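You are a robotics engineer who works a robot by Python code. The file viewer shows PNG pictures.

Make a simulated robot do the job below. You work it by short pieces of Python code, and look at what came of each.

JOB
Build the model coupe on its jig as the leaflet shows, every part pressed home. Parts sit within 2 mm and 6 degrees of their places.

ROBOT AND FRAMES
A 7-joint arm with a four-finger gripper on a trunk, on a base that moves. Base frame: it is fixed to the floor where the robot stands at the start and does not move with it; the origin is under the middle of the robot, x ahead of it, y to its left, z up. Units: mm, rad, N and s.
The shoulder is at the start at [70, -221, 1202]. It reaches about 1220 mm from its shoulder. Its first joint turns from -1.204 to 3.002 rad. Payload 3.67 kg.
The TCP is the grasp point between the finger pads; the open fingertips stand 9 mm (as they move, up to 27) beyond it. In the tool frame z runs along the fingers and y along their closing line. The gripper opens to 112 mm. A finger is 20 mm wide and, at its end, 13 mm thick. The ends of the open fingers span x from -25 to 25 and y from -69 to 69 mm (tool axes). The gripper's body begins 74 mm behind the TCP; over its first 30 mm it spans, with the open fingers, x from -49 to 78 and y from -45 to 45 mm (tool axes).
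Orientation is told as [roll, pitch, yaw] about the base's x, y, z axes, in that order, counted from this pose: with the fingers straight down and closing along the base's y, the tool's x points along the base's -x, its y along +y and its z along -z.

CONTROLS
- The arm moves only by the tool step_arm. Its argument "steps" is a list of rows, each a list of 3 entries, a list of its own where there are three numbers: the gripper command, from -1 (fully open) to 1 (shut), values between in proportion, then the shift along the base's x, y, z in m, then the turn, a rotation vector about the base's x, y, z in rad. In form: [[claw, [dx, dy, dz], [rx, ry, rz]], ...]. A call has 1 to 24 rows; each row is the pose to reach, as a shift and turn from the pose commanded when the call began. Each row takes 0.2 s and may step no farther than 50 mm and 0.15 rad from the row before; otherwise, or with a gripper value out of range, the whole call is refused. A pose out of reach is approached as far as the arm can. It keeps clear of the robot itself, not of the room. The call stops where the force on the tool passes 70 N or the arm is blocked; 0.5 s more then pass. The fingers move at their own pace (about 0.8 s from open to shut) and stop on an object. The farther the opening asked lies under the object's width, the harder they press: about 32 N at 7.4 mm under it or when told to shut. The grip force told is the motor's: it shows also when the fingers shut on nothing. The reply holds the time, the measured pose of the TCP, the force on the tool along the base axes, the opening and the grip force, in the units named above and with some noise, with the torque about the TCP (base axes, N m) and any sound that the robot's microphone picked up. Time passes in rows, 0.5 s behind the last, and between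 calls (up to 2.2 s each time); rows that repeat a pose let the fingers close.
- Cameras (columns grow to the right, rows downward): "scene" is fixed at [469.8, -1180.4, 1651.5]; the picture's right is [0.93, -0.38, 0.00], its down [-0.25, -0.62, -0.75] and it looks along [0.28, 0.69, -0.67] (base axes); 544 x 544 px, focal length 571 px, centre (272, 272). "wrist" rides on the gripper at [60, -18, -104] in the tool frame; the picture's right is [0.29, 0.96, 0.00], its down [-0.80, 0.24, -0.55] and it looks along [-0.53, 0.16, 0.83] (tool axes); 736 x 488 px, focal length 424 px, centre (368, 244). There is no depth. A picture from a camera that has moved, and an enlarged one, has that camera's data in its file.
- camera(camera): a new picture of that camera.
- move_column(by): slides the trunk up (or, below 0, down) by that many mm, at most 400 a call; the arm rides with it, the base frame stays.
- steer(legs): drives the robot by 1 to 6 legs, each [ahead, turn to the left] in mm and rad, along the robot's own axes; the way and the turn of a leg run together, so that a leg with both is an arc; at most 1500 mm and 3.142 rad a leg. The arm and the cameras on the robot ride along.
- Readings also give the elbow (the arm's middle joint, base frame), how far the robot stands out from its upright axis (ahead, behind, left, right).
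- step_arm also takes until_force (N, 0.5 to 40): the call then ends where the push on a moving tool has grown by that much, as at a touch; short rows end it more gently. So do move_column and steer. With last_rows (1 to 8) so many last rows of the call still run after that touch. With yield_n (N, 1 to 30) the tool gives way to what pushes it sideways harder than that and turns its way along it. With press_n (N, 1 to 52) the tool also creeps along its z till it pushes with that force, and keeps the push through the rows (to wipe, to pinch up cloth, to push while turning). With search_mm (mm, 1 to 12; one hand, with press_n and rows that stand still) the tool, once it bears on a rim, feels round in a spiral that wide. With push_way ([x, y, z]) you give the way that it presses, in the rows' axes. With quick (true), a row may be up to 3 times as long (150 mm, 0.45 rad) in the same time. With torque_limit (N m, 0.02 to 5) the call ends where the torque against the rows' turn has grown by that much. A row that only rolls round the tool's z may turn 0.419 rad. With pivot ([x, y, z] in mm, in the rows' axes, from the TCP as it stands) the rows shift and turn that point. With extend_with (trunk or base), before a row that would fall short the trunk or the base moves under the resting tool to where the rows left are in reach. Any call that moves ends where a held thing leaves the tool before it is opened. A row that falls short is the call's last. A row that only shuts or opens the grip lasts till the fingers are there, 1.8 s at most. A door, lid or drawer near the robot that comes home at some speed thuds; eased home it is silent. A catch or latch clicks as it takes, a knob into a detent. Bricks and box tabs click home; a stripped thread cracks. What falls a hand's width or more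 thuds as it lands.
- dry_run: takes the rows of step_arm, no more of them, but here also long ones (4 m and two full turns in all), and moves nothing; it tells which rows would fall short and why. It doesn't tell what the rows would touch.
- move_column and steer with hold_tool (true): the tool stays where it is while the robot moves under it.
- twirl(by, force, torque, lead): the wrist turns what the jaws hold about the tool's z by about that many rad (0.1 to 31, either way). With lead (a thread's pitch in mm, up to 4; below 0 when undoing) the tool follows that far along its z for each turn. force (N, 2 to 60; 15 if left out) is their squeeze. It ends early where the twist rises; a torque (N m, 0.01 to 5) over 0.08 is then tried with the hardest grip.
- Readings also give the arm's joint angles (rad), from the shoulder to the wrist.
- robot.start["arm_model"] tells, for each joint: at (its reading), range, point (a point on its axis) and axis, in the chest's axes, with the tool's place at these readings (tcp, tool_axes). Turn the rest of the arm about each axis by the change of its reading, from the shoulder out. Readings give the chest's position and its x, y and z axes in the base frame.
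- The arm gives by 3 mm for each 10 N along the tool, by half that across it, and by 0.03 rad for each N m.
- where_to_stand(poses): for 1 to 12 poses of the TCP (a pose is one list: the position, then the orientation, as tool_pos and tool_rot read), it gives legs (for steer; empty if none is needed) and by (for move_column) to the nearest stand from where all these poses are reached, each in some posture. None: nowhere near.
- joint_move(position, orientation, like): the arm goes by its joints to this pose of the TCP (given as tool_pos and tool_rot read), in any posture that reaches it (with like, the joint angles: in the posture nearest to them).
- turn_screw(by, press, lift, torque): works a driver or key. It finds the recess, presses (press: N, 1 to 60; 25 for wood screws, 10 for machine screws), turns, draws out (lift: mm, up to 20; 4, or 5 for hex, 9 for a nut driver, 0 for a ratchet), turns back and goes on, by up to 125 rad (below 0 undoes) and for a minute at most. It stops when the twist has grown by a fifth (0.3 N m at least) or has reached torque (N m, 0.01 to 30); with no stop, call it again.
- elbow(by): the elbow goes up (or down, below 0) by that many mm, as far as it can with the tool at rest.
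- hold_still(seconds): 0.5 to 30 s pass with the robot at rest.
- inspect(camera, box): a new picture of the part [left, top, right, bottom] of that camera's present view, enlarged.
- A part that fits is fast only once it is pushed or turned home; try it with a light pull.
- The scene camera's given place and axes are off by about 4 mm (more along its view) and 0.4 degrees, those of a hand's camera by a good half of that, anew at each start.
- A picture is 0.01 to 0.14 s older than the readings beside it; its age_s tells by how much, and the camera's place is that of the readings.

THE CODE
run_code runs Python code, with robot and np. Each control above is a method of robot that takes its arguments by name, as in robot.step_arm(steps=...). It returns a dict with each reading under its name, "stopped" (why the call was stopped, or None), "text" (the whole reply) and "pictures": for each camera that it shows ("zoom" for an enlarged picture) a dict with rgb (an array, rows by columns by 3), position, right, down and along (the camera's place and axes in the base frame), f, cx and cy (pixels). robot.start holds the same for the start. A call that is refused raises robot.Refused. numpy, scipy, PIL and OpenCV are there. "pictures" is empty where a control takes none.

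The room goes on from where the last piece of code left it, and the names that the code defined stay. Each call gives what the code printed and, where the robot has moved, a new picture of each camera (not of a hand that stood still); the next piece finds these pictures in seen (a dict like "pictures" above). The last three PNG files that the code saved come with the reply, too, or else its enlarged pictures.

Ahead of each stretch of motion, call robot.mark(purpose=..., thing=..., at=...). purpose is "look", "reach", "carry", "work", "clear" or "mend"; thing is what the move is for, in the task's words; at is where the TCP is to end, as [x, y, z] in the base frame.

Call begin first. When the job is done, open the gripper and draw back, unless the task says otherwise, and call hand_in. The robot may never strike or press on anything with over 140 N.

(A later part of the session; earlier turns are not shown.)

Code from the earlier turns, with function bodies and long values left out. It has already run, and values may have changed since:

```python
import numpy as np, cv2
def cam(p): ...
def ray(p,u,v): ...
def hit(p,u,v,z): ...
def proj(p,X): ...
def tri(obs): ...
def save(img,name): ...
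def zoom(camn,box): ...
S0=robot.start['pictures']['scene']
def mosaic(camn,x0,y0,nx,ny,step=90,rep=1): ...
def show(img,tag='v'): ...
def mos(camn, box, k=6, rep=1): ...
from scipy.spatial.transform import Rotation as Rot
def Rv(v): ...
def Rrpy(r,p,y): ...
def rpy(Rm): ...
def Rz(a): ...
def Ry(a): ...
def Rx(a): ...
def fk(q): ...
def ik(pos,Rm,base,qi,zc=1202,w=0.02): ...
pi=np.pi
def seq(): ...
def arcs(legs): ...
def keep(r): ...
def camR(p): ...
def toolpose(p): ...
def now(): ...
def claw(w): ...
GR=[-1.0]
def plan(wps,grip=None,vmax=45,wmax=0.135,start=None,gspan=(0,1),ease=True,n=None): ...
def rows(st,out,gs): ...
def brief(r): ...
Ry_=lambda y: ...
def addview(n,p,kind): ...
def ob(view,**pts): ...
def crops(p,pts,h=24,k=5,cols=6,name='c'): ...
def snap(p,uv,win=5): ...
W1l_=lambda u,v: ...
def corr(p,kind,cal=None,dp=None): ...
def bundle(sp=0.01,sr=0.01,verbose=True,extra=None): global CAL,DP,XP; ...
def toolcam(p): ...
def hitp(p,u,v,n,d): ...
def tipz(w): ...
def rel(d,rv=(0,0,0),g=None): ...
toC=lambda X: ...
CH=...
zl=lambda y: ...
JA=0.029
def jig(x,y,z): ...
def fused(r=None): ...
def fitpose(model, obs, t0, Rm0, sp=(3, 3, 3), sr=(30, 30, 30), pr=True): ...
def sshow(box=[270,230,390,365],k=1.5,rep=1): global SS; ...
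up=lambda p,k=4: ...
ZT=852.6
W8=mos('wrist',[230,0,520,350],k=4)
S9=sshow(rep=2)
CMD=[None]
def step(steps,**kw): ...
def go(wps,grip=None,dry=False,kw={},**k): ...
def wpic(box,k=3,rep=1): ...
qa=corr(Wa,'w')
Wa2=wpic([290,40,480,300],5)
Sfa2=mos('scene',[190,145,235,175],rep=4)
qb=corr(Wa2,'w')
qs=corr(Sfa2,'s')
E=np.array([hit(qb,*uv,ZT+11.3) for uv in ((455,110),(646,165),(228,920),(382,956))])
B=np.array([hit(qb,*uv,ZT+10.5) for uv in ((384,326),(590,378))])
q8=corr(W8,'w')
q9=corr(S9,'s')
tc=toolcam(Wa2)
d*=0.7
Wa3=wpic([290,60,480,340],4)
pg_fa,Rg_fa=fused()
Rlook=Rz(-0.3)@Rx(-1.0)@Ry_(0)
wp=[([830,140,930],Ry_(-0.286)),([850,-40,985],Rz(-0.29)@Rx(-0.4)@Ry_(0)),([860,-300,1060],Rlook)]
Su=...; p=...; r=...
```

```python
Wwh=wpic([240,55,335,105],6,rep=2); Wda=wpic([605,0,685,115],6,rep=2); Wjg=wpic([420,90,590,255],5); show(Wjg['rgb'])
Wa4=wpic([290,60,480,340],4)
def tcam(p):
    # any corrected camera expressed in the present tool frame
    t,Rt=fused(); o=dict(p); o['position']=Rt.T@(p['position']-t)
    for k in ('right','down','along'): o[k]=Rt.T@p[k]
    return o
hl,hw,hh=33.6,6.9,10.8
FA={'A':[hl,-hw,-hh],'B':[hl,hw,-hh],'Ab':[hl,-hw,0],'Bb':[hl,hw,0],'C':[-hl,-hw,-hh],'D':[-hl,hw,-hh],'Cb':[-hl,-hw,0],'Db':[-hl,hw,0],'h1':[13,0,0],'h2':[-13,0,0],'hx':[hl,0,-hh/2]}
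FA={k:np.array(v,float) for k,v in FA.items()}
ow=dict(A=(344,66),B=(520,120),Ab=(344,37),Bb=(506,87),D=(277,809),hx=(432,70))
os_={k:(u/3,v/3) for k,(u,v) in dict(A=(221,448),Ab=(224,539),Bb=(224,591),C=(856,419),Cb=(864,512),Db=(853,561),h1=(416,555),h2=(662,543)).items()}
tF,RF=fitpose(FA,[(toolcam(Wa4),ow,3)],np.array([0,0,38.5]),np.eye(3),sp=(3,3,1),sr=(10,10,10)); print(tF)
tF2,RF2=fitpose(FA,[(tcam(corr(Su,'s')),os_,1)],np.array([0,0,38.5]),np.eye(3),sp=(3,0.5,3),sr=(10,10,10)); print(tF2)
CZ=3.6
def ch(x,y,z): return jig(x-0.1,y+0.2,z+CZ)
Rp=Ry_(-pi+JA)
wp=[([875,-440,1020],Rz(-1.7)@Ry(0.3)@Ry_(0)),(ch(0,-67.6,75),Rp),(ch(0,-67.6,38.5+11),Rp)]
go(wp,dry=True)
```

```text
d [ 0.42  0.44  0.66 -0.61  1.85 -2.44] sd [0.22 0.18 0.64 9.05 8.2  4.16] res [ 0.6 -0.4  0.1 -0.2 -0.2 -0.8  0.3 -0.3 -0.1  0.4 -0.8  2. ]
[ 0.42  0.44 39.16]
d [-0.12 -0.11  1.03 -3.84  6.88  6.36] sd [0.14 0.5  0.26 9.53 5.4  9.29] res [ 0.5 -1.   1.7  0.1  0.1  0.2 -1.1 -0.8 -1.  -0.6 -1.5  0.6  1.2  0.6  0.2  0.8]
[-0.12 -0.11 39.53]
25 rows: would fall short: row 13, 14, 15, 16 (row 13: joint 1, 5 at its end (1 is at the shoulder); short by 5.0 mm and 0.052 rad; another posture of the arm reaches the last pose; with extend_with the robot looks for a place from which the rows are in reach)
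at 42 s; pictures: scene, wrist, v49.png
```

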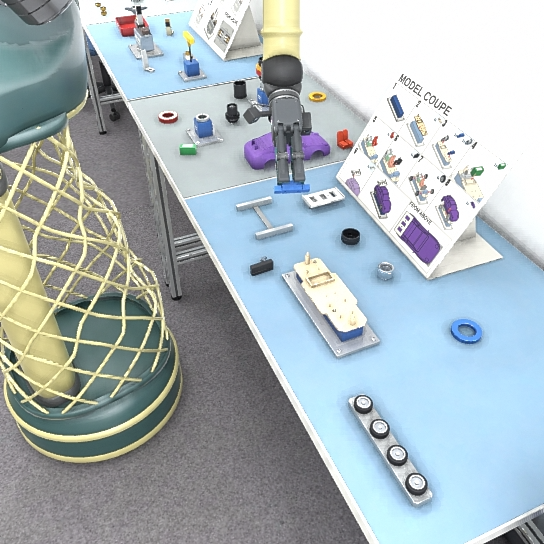

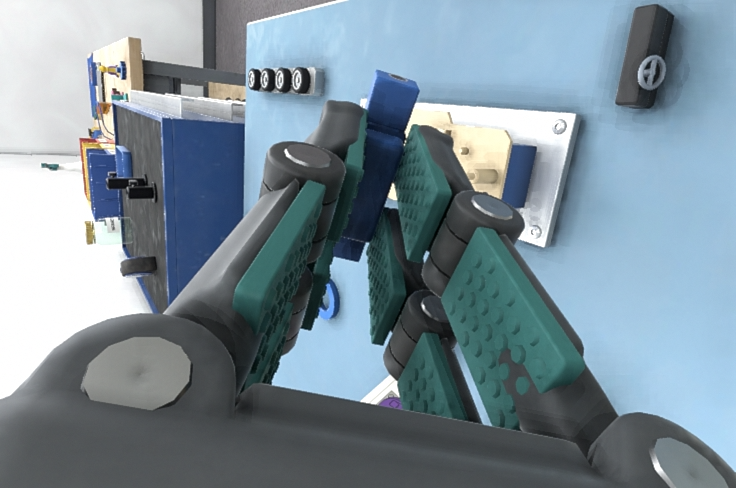

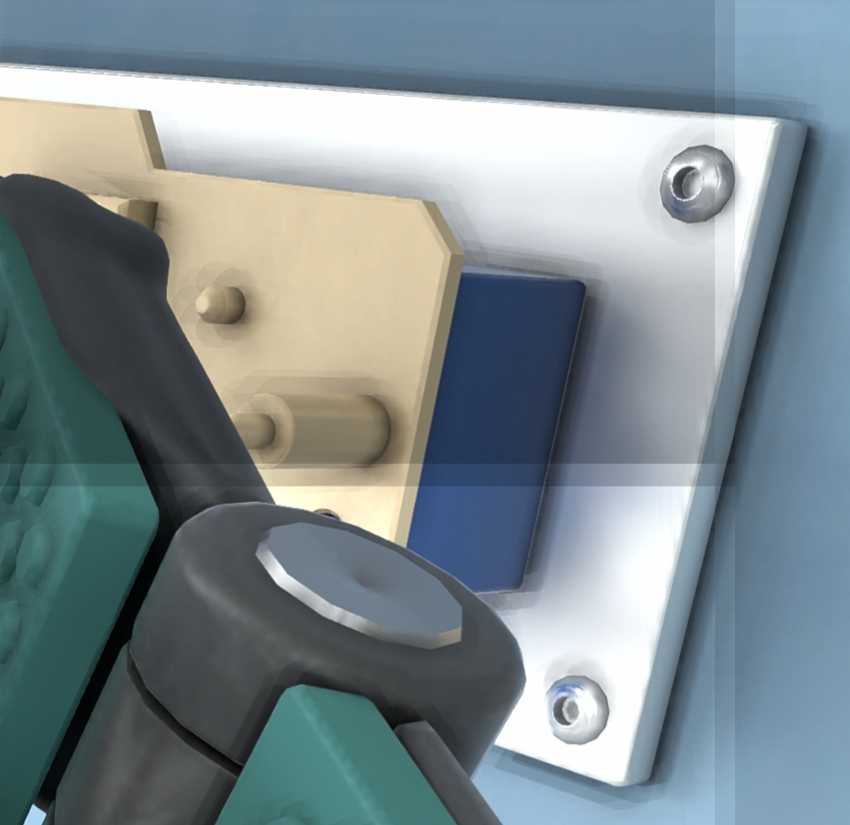

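```python
opts={}
for i,(v,Rvia) in enumerate([([865,-380,1030],Rz(-0.5)@Rx(-0.1)@Ry_(0)),([865,-380,1030],Ry(0.25)@Rx(-0.3)@Ry_(-0.9)),([865,-400,1030],Ry(0.2)@Ry_(-1.2)),([870,-420,1020],Rx(-0.3)@Ry(-0.2)@Ry_(-1.5)),([870,-400,1020],Ry_(-1.2))]):
    wp=[(v,Rvia),(ch(0,-67.6,75),Rp),(ch(0,-67.6,38.5+11),Rp)]; opts[i]=wp; print(i,end=' '); go(wp,dry=True)
```

```text
0 27 rows: every row is in reach
1 24 rows: every row is in reach
2 24 rows: every row is in reach
3 25 rows: every row is in reach
4 25 rows: every row is in reach
at 42 s; pictures: scene, wrist
```

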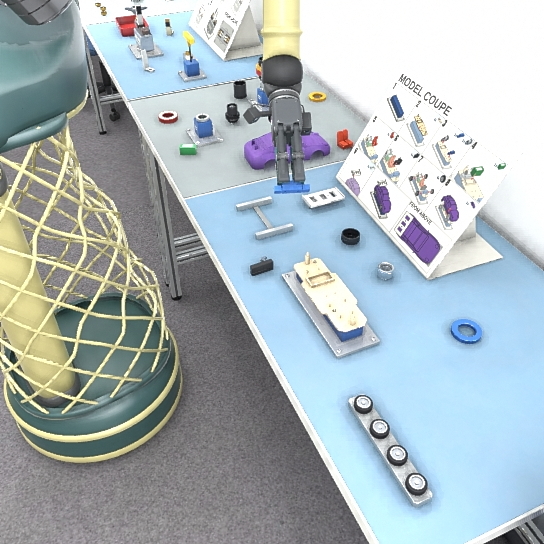

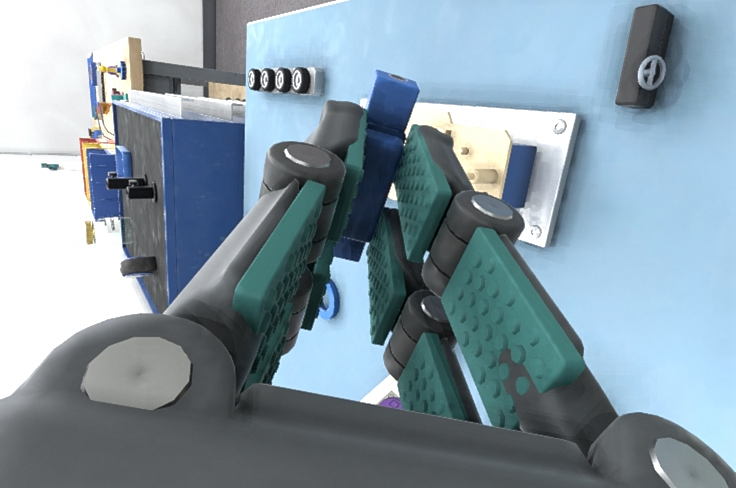

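```python
tF=np.array([0.1,0,39.3])
robot.mark(purpose='carry',thing='front axle',at=[*map(float,ch(0,-67.6,39.3))])
wp=[([870,-400,1020],Ry_(-1.2)),(ch(0,-67.6,78),Rp),(ch(0,-67.6,39.3+11),Rp)]
r=go(wp)
Wp=wpic([230,0,560,330],3); show(Wp['rgb']); Sp=sshow([305,270,385,350],k=2.5,rep=2)
```

```text
stopped: None | t 46.0 pos [869.4, -438.1, 1010.5] rot [-0.004, -0.003, -1.637] F [0.3, -0.6, -0.6] T [-0.01, -0.01, 0.01] w 14.0 g 24.2 q [2.847, 0.852, -0.881, 2.032, 2.358, 0.34, -1.651] elbow [693.0, -383.0, 1678.1]
  >> joints allow a turn about the tool's z of: [5.061, -1.396]
  stopped: None | t 49.5 pos [869.5, -543.3, 945.8] rot [-0.001, -0.002, -3.107] F [0.5, 0.3, -0.1] T [0.01, -0.01, -0.02] w 14.0 g 24.5 q [2.751, 0.953, -0.922, 1.847, 2.611, 0.321, -0.511] elbow [708.0, -414.6, 1622.9]
  >> joints allow a turn about the tool's z of: [3.665, -2.618]
  true [ 869.33 -542.96  945.58] [   -2.1    -1.9 -3107.1] mrad; err [0.2  3.1  0.68] [2.05 2.   5.53]
at 50 s; pictures: scene, wrist, v50.png, v51.png
```

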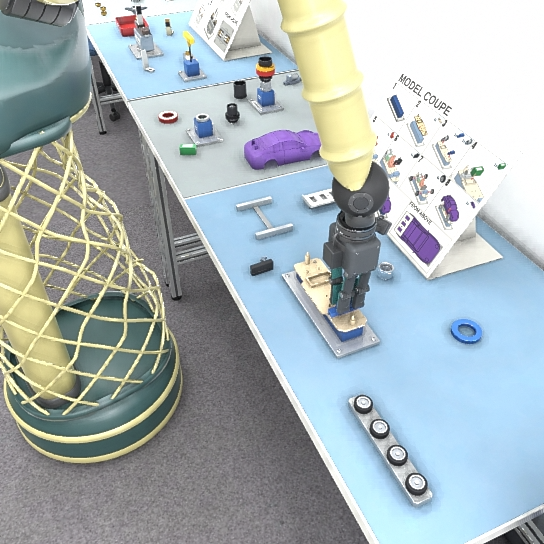

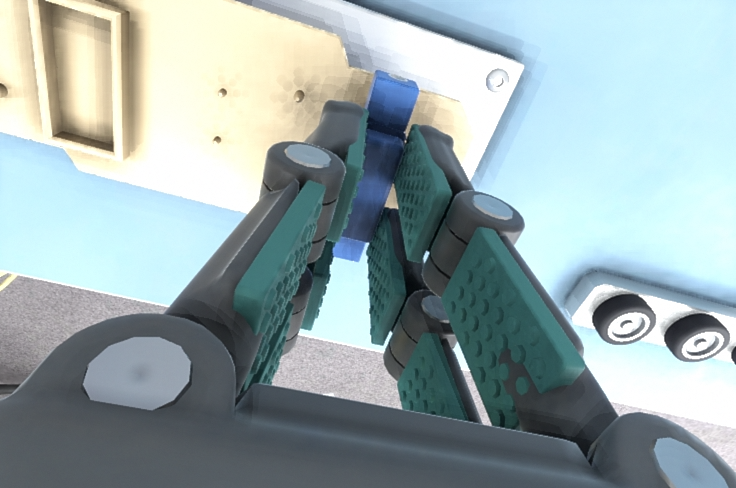

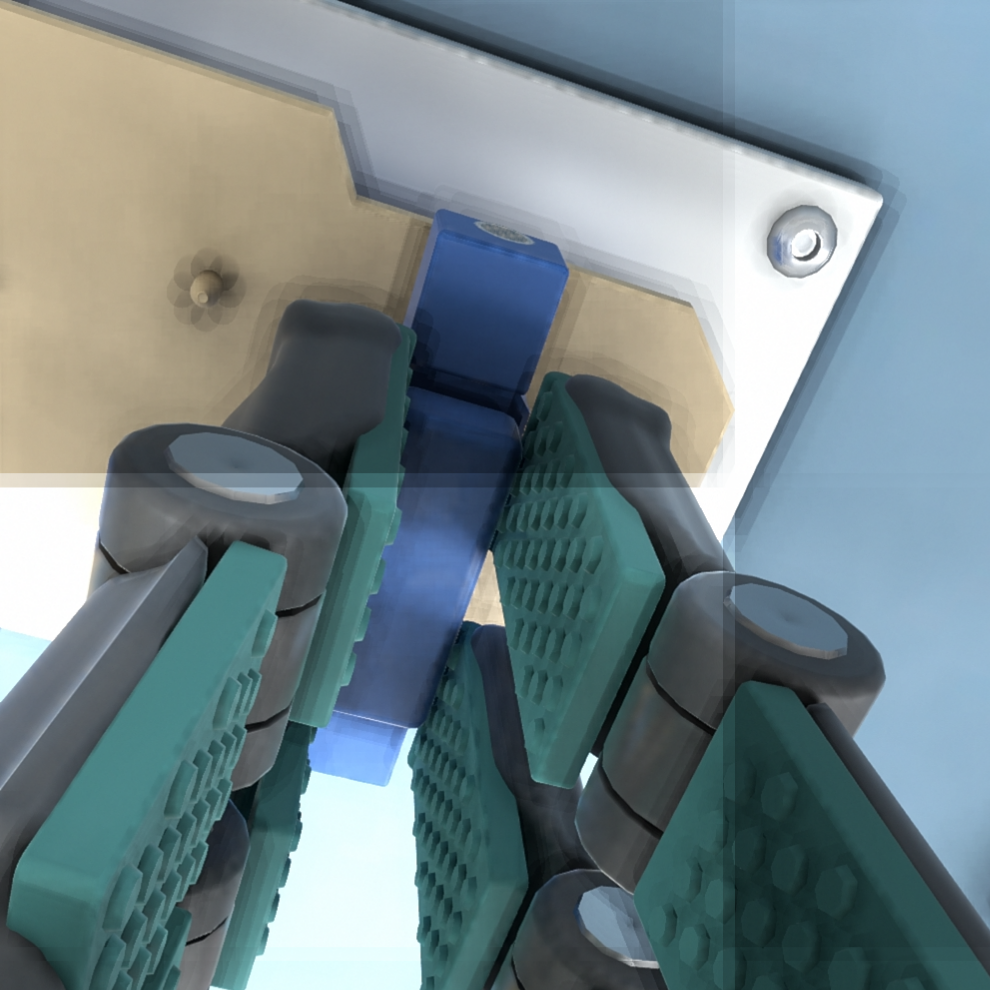

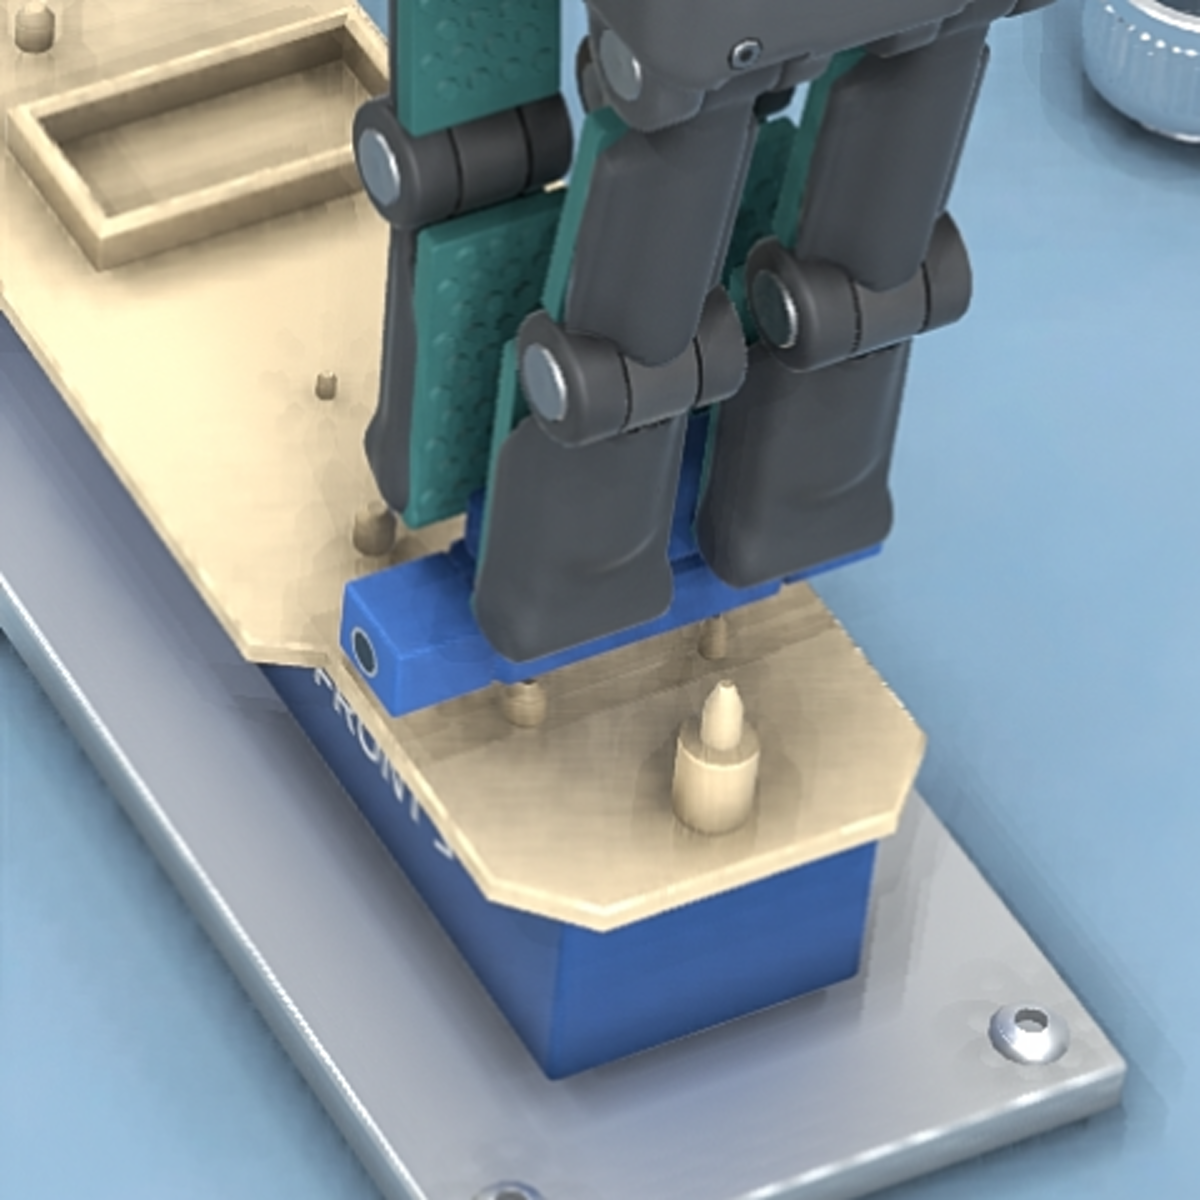

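```python
Wq=wpic([0,0,260,190],4); show(Wq['rgb']); Wr=wpic([550,255,736,380],5); show(Wr['rgb'])
# symmetric, tidied chassis model
CH.update({k:np.array(v,float) for k,v in dict(c1=[-29.8,-89.9,0],c2=[-20,-100.05,0],c3=[20,-100.05,0],c4=[29.8,-89.9,0],n1=[-29.8,-48,0],n2=[-37.75,-43.05,0],n3=[29.8,-48,0],n4=[37.75,-43.05,0],n5=[37.75,43.05,0],n6=[-37.75,43.05,0],
 trayFR=[-25.3,23.7,6.4],trayFL=[25.3,23.7,6.4],trayRL=[25.3,50.8,6.4],trayRR=[-25.3,50.8,6.4],axFR=[-13.05,-67.6,6],axFL=[13.05,-67.6,6],dashR=[-16,-34.3,5.9],dashL=[16,-34.3,5.9],seatR=[-9,-8.1,3.4],seatL=[9,-8.1,3.4],holeF=[-14.1,-47.9,0]).items()})
o8=dict(holeF=(306,972),c1=(128,1187),c2=(187,1255),c3=(463,1313),c4=(547,1279),n1=(180,938),n2=(122,888),n3=(640,1049),n4=(711,1033),n5=(995,372),n6=(261,139),trayFR=(337,395),trayFL=(823,540),trayRL=(929,274),trayRR=(407,95),postF=(325,1350),axFR=(276,1121),axFL=(473,1163),dashR=(308,901),dashL=(570,965),seatR=(422,710),seatL=(578,753))
o9={k:(u/1.5,v/1.5) for k,(u,v) in dict(c1=(609,891),c2=(678,907),c3=(852,849),c4=(871,803),n1=(511,751),n2=(465,746),n4=(788,642),n5=(593,390),n6=(281,485),postF=(751,770),axFR=(630,767),axFL=(743,732),dashR=(540,666),dashL=(677,624),seatR=(511,585),seatL=(587,561),trayFL=(584,435),trayFR=(374,501)).items()}
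tJ,RJ=fitpose(CH,[(corr(S9,'s'),o9,1)],ch(0,0,0),Rz(JA),sp=(3,3,.3),sr=(1,1,10)); print(tJ)
tJ2,RJ2=fitpose(CH,[(corr(W8,'w'),o8,2)],ch(0,0,0),Rz(JA),sp=(3,3,3),sr=(3,3,10)); print(tJ2)
print('raxL',Rz(-JA)@(hit(corr(W8,'w'),873,35,tJ2[2]+6)-tJ2))
```

```text
d [ 0.36  0.29  0.13  0.34  0.01 -0.8 ] sd [0.19 0.29 0.3  0.96 0.98 1.69] res [-0.2 -1.8 -0.7  0.8  0.3 -0.3 -1.4 -1.6 -0.2 -0.7 -0.  -0.4 -0.7 -0.8 -1.4  0.2  0.8 -0.5 -0.8  0.5  0.9  1.2  0.9 -0.3  0.6  0.7  0.2 -0.5  0.2
  0.5 -0.   0.6  0.4  2.   0.7  1. ]
[ 867.52 -478.2   894.73]
d [-0.33  0.23 -0.89  1.29  1.22  0.07] sd [0.06 0.12 0.26 2.15 2.54 0.96] res [-0.1 -1.5  0.1  0.2 -0.1  0.1 -0.5  0.2  0.1 -0.3  0.3  0.7  0.1  1.3 -0.   0.7 -0.   1.   1.5  0.4  0.4 -1.6  1.1 -0.  -1.2 -0.6 -0.8 -1.6 -0.5
  1.9 -0.1 -1.   0.1 -0.6 -0.   0.7  0.2 -0.2 -0.4  0.2  0.3  0.4 -0.3 -0.2]
[ 866.84 -478.27  893.71]
raxL [12.9  67.41  6.  ]
at 50 s; pictures: v52.png, v53.png
```

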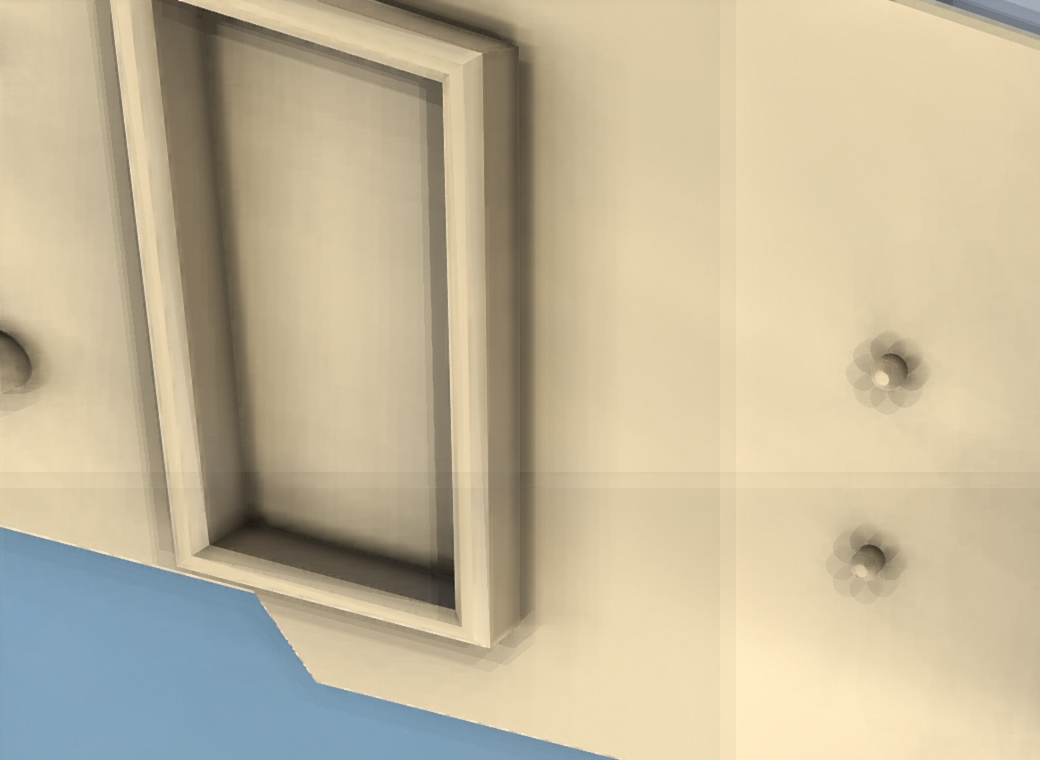

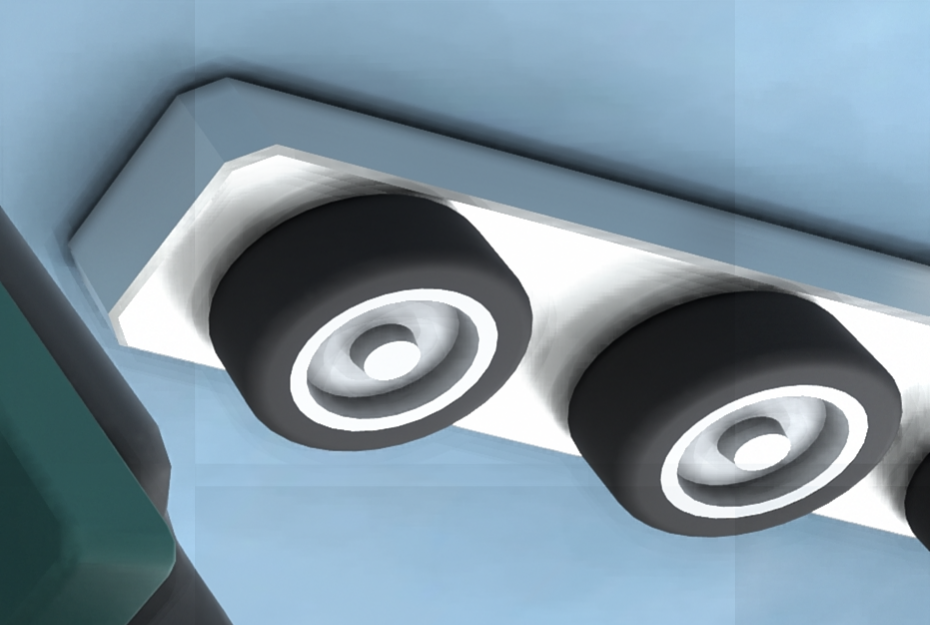

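```python
p,Rm=fused()
op=dict(n4=(331,113),n3=(355,197),c4=(691,305),c3=(728,407),dashL=(202,297)); oq=dict(trayFL=(483,53),trayFR=(490,648),trayRR=(177,568),n6=(317,683),seatL=(882,379),seatR=(860,570))
t0=Rm.T@(ch(0,0,0)-p); Rr0=Rm.T@Rz(JA)
tK,RK=fitpose(CH,[(toolcam(Wp),op,2),(toolcam(Wq),oq,2)],t0,Rr0,sp=(5,5,2),sr=(3,3,10))
print('wrist: axle in chassis',RK.T@(np.array([0.42,0.44,39.2])-tK)-[0,-67.6,0],Rot.from_matrix(RK.T@RF@Ry_(-pi).T).as_rotvec()*1000)
print('arm: ',Rz(-JA)@(p+Rm@tF-ch(0,-67.6,0)))
os_={k:(u/2.5,v/2.5) for k,(u,v) in dict(C=(345,585),D=(398,650),Db=(392,717),Cb=(340,650),Bb=(881,551)).items()}
t1,R1=fitpose(FA,[(corr(Sp,'s'),os_,1)],p+Rm@tF,Rm,sp=(3,3,.4),sr=(2,2,10)); print('scene',RJ.T@(t1-tJ)-[0,-67.6,0],Rot.from_matrix(RJ.T@R1@Ry_(-pi).T).as_rotvec()*1000)
```

```text
d [-0.25  1.19  0.04  1.46 -2.72 -4.59] sd [0.11 0.09 0.24 2.61 3.13 1.32] res [-1.3 -0.2 -1.1  1.3 -0.4  0.9  2.8 -0.   0.9 -0.5 -2.1  2.7  0.  -0.5 -0.3 -0.9  0.1 -0.2  0.7 -0.9  1.5 -0.6]
wrist: axle in chassis [ 0.56  3.95 11.91] [ 0.03 -2.63  3.37]
arm:  [ 0.32  3.18 11.68]
d [-0.12  0.75  0.04 -0.41 -0.79  5.71] sd [0.27 0.43 0.4  2.01 2.02 6.32] res [-0.2 -1.9  0.8  2.2  0.8  0.6 -0.4 -2.7 -1.1  1.2]
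scene [-0.09  3.66 11.61] [ 1.32  1.18 12.04]
at 50 s; pictures: none, as the robot has not moved
```

```python
def lower(d,rv,zs,uf=4,first=2):
    return step([rel([d[0]*min(1,(i+1)/first),d[1]*min(1,(i+1)/first),-z],np.array(rv)*min(1,(i+1)/first)) for i,z in enumerate(zs)],until_force=uf)
def where(tP,tgt):
    p,Rm=fused(); e=Rz(-JA)@(p+Rm@tP-tgt); print('  part vs place',e,'tool rot',rpy(Rm)*1000); return e
r=lower([-0.15,-3.5],[-0.001,-0.001,-0.005],[1,2.5,4,5.5,7,8.5,10,11.5,13,14.5])
where(tF,ch(0,-67.6,0)); Sp=sshow([305,270,385,350],k=2,rep=1)
```

```text
stopped: stopped in row 9: the force on the tool changed by as much as was asked; the commanded pose now lies on the row's line, as far along as the tool got | t 51.9 pos [868.6, -546.2, 936.9] rot [-0.002, -0.001, -3.119] F [0.0, 0.6, -0.1] T [-0.04, -0.03, -0.06] w 14.0 g 24.1 q [2.742, 0.993, -0.911, 1.805, 2.602, 0.337, -0.511] elbow [708.8, -424.6, 1605.6]
  >> joints allow a turn about the tool's z of: [3.665, -2.618]
  >> heard: snap
  >> stopped in row 9: the force on the tool changed by as much as was asked; the commanded pose now lies on the row's line, as far along as the tool got
  part vs place [-0.31 -1.03  1.59] tool rot [   -1.16    -1.24 -3118.28]
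at 52 s; pictures: scene, wrist, v54.png
```

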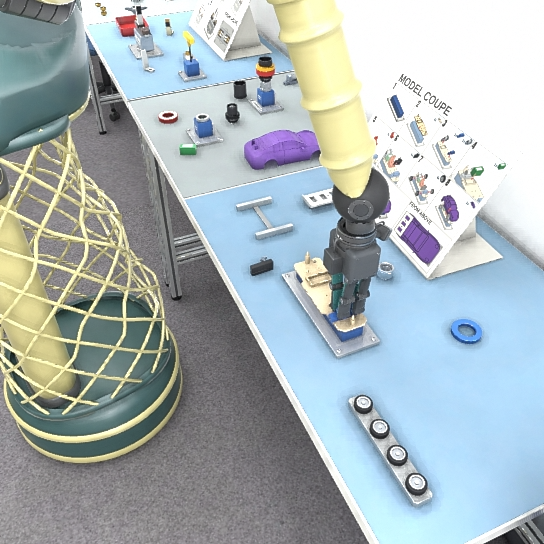

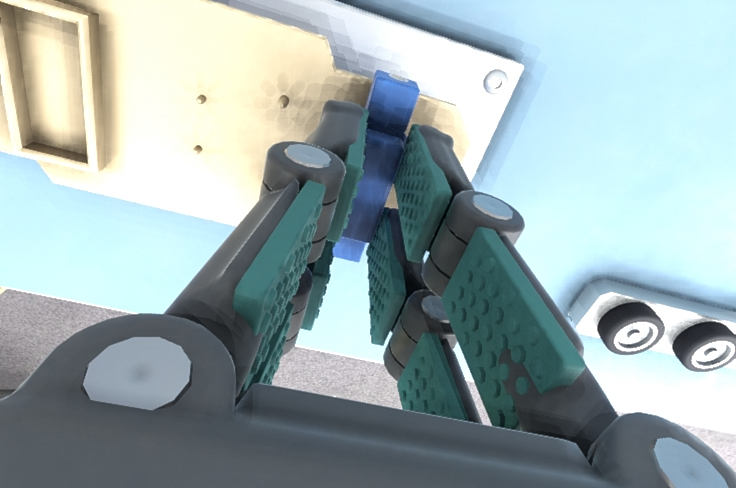

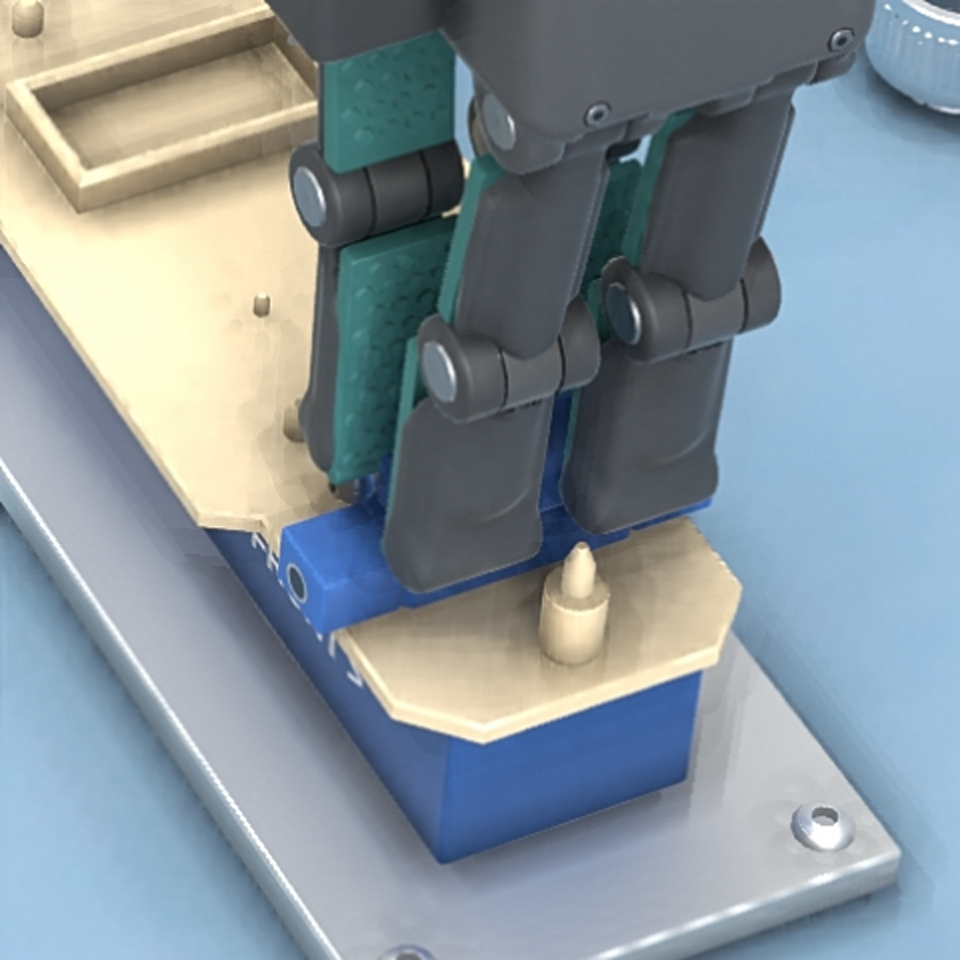

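```python
print(now()[0])
robot.mark(purpose='work',thing='front axle',at=[*map(float,ch(0,-67.6,39.3))])
r=step([rel([0,0,0])]*5,press_n=16)
where(tF,ch(0,-67.6,0)); print(now()[0]); Sp=sshow([305,270,385,350],k=2,rep=1); Wp=wpic([230,0,560,330],3); show(Wp['rgb'])
```

```text
[ 869.   -548.11  934.08]
  stopped: None | t 53.1 pos [868.0, -545.5, 935.9] rot [0.006, -0.004, -3.116] F [-1.8, -2.3, 18.8] T [-0.02, 0.13, -0.06] w 14.0 g 24.3 q [2.735, 1.025, -0.899, 1.763, 2.595, 0.361, -0.518] elbow [708.1, -431.0, 1597.2]
  >> mean force: [0.32, -3.12, 10.56]
  >> joints allow a turn about the tool's z of: [3.665, -2.793]
  part vs place [-0.55  0.74  1.74] tool rot [    5.94    -3.42 -3117.19]
[ 869.16 -544.71  935.38]
at 53 s; pictures: scene, wrist, v55.png, v56.png
```

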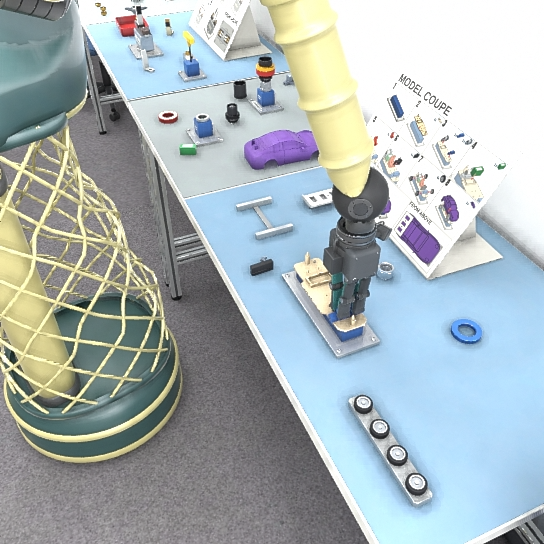

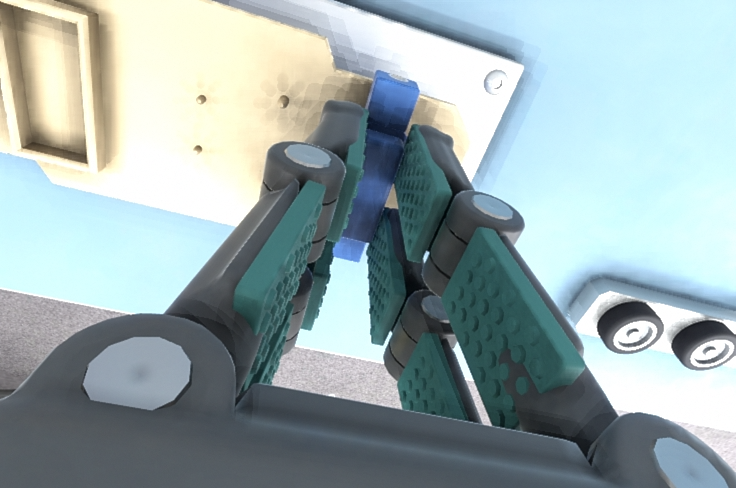

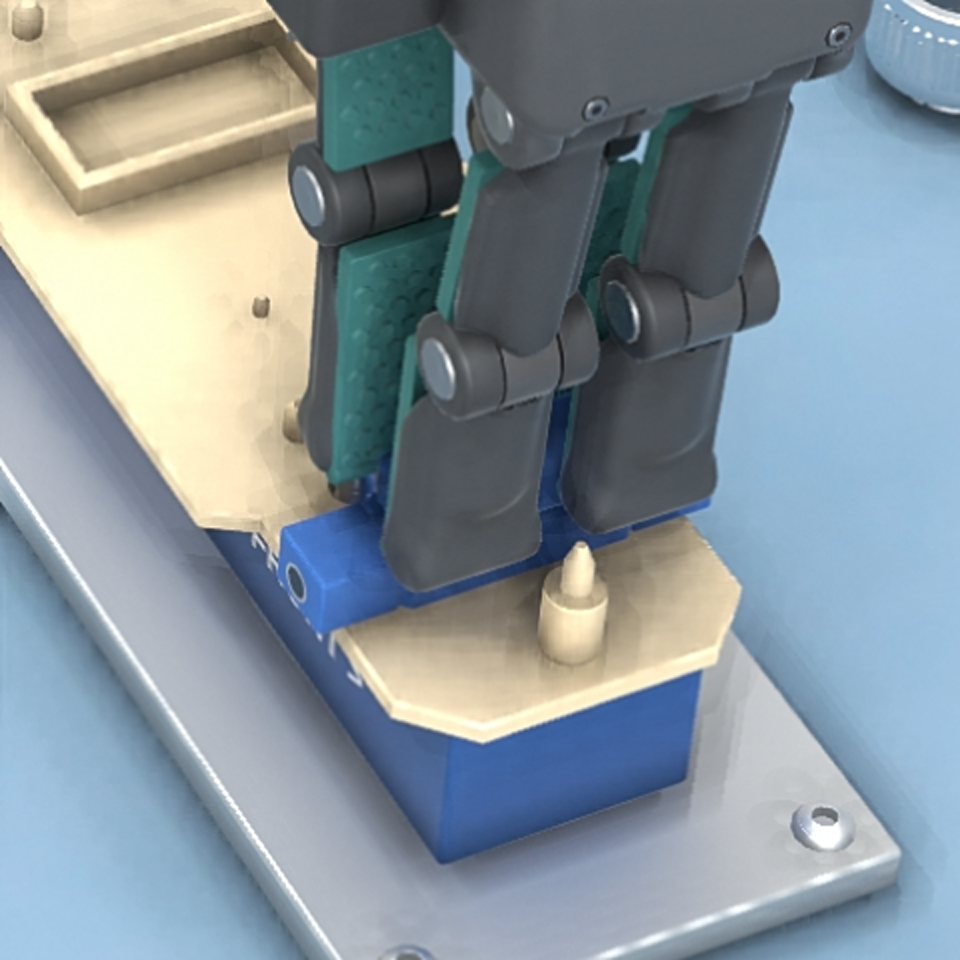

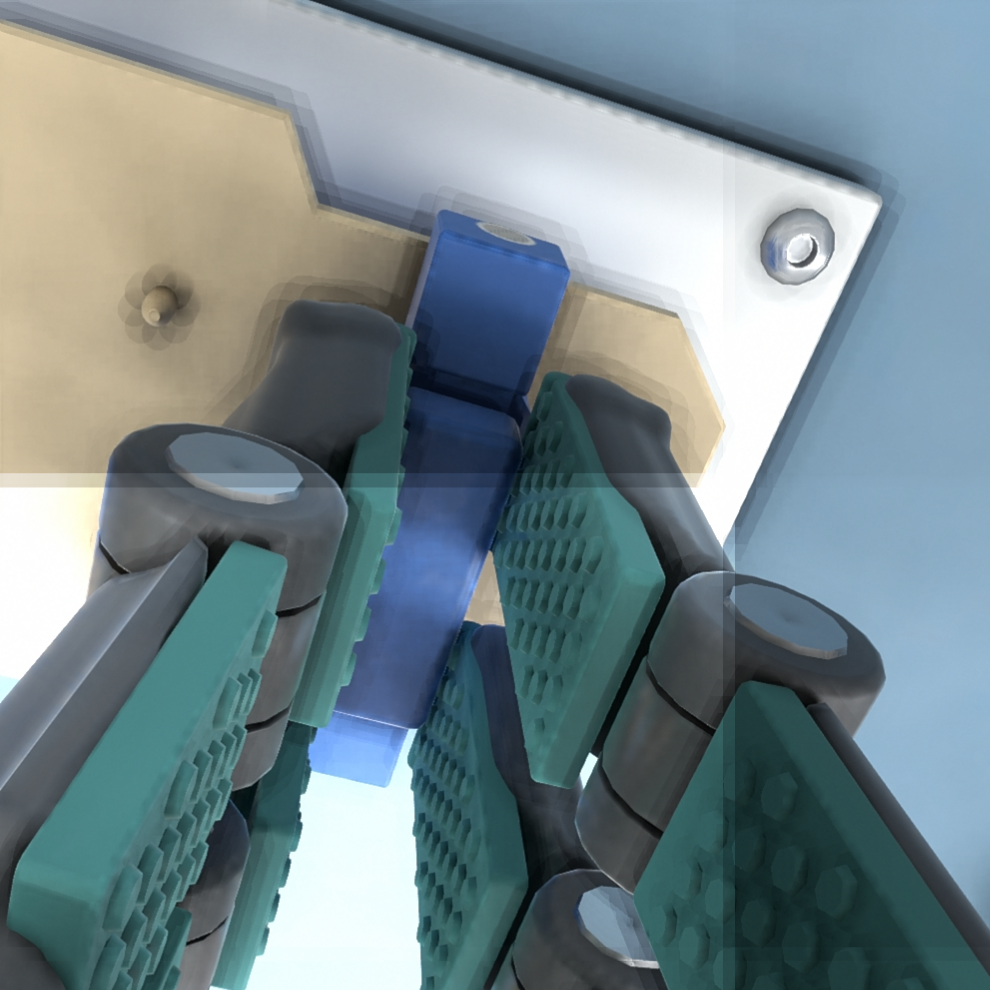

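```python
Sp=mos('scene',[320,300,370,340],rep=4); show(up(Sp,5))
p,Rm=fused(); Wq=wpic([0,0,260,190],4)
op=dict(n4=(287,120),n3=(317,207),c4=(678,319),c3=(720,427),dashL=(153,316))
show(Wq['rgb'])
```

```text
at 53 s; pictures: v57.png, v58.png
```

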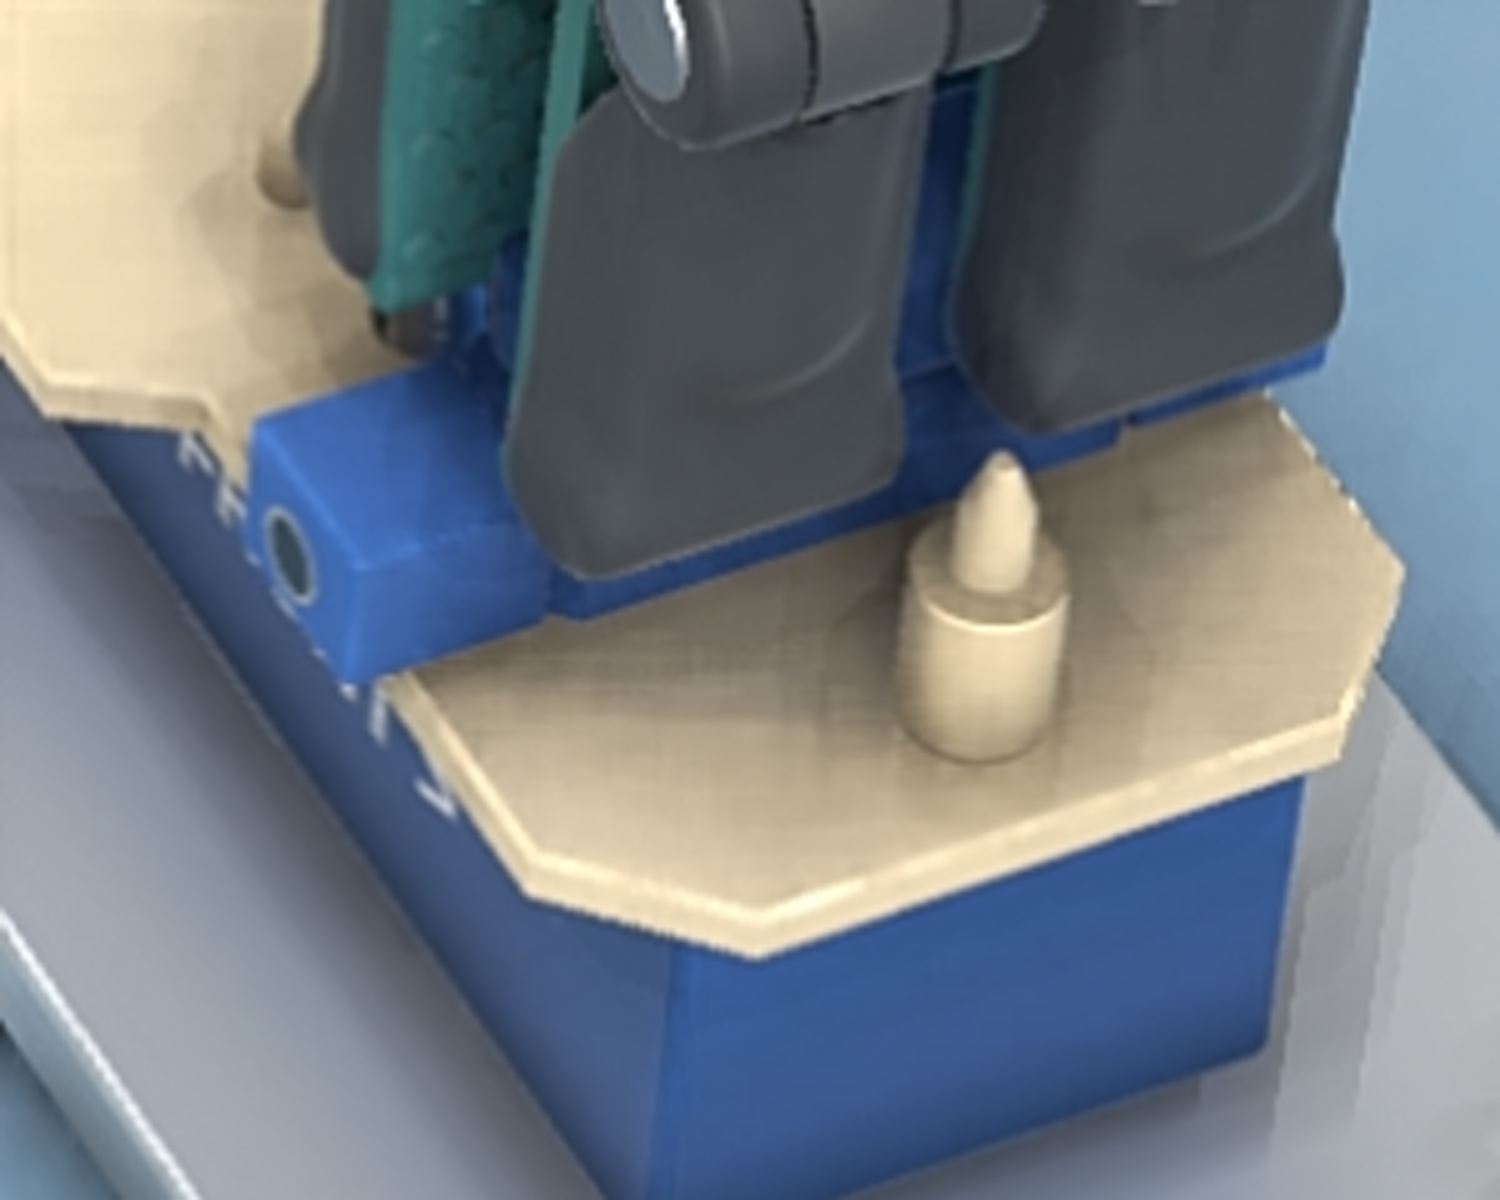

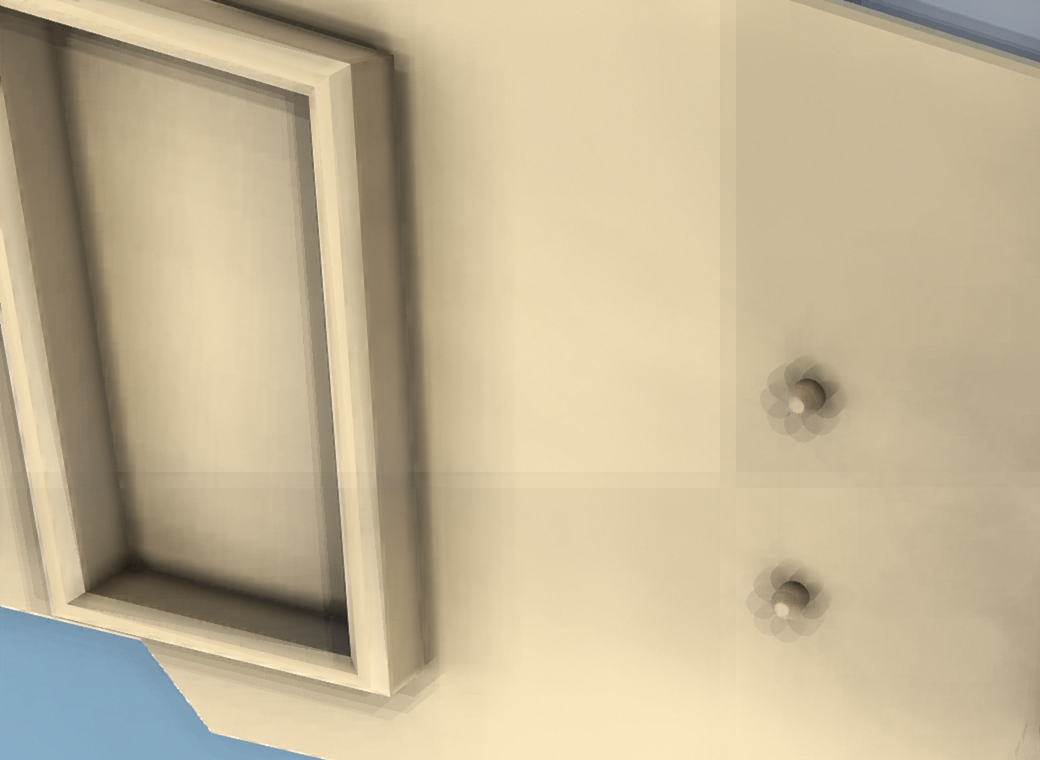

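```python
oq=dict(trayFL=(352,65),trayFR=(389,696),trayRR=(52,615),n6=(210,733),seatL=(796,405),seatR=(782,610))
t0=Rm.T@(ch(0,0,0)-p); Rr0=Rm.T@Rz(JA)
tK,RK=fitpose(CH,[(toolcam(Wp),op,2),(toolcam(Wq),oq,2)],t0,Rr0,sp=(5,5,3),sr=(4,4,10))
print('wrist: axle in chassis',RK.T@(np.array([0.42,0.44,39.2])-tK)-[0,-67.6,0],Rot.from_matrix(RK.T@RF@Ry_(-pi).T).as_rotvec()*1000)
sc=lambda d,k:{a:(u/k,v/k) for a,(u,v) in d.items()}
tJ,RJ=fitpose(CH,[(corr(Sp,'s'),sc(dict(c1=(533,855),c2=(760,915),c3=(1341,719),c4=(1404,572),n1=(205,398),n2=(52,383),postF=(1004,458)),5),1)],ch(0,0,0),Rz(JA),sp=(3,3,.1),sr=(1,1,10))
os_=sc(dict(C=(257,421),D=(358,568),Db=(346,686),Bb=(1322,373)),5)
t1,R1=fitpose(FA,[(corr(Sp,'s'),os_,1)],tJ+RJ@[0,-67.6,0],RJ@Ry_(-pi),sp=(.3,.3,3),sr=(2,5,5)); print('scene',RJ.T@(t1-tJ)-[0,-67.6,0])
```

```text
d [-1.03  0.1  -0.58 -0.07 -5.2  -2.95] sd [0.1  0.09 0.22 3.02 4.08 1.3 ] res [-0.7 -0.9 -1.5  1.9 -0.8  0.9  2.  -0.5  1.5 -0.2 -1.8  2.  -0.2 -0.5 -0.8 -0.8  0.6 -0.3  1.3  0.1  1.1 -1.1]
wrist: axle in chassis [0.59 0.39 1.26] [-6.5  -3.62 -5.07]
d [ 0.68  0.73  0.   -0.19  0.06  0.82] sd [0.37 0.2  0.1  1.   0.99 4.34] res [ 0.   0.1  0.1  1.2  0.7  0.6 -1.  -1.9  0.1 -0.6  0.2 -0.6 -0.3  0.9]
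d [-0.21  0.13  0.63 -0.04  0.5  -3.32] sd [0.21 0.28 0.4  2.   4.21 4.29] res [-0.5 -0.9  0.7  0.   0.8  1.4 -0.1 -0.2]
scene [-0.21  0.14  0.63]
at 53 s; pictures: none, as the robot has not moved
```

```python
r=step([rel([0,-0.5,z]) for z in (3.5,7,9.5,9.5)])
where(tF,ch(0,-67.6,0))
Sp2=mos('scene',[320,300,370,340],rep=3); show(np.hstack([up(Sp,3),up(Sp2,3)]))
Wp2=wpic([230,0,560,330],3); show(np.hstack([Wp['rgb'][:600],Wp2['rgb'][:600]]))
```

```text
stopped: None | t 54.0 pos [870.1, -547.0, 935.4] rot [0.001, -0.002, -3.118] F [-0.4, 2.6, 1.6] T [0.0, 0.05, -0.05] w 14.0 g 24.5 q [2.749, 1.021, -0.909, 1.77, 2.595, 0.363, -0.52] elbow [703.2, -434.1, 1597.3]
  >> joints allow a turn about the tool's z of: [3.665, -2.618]
  part vs place [ 0.45 -0.67  1.63] tool rot [   -0.41    -1.76 -3116.76]
at 54 s; pictures: scene, wrist, v59.png, v60.png
```

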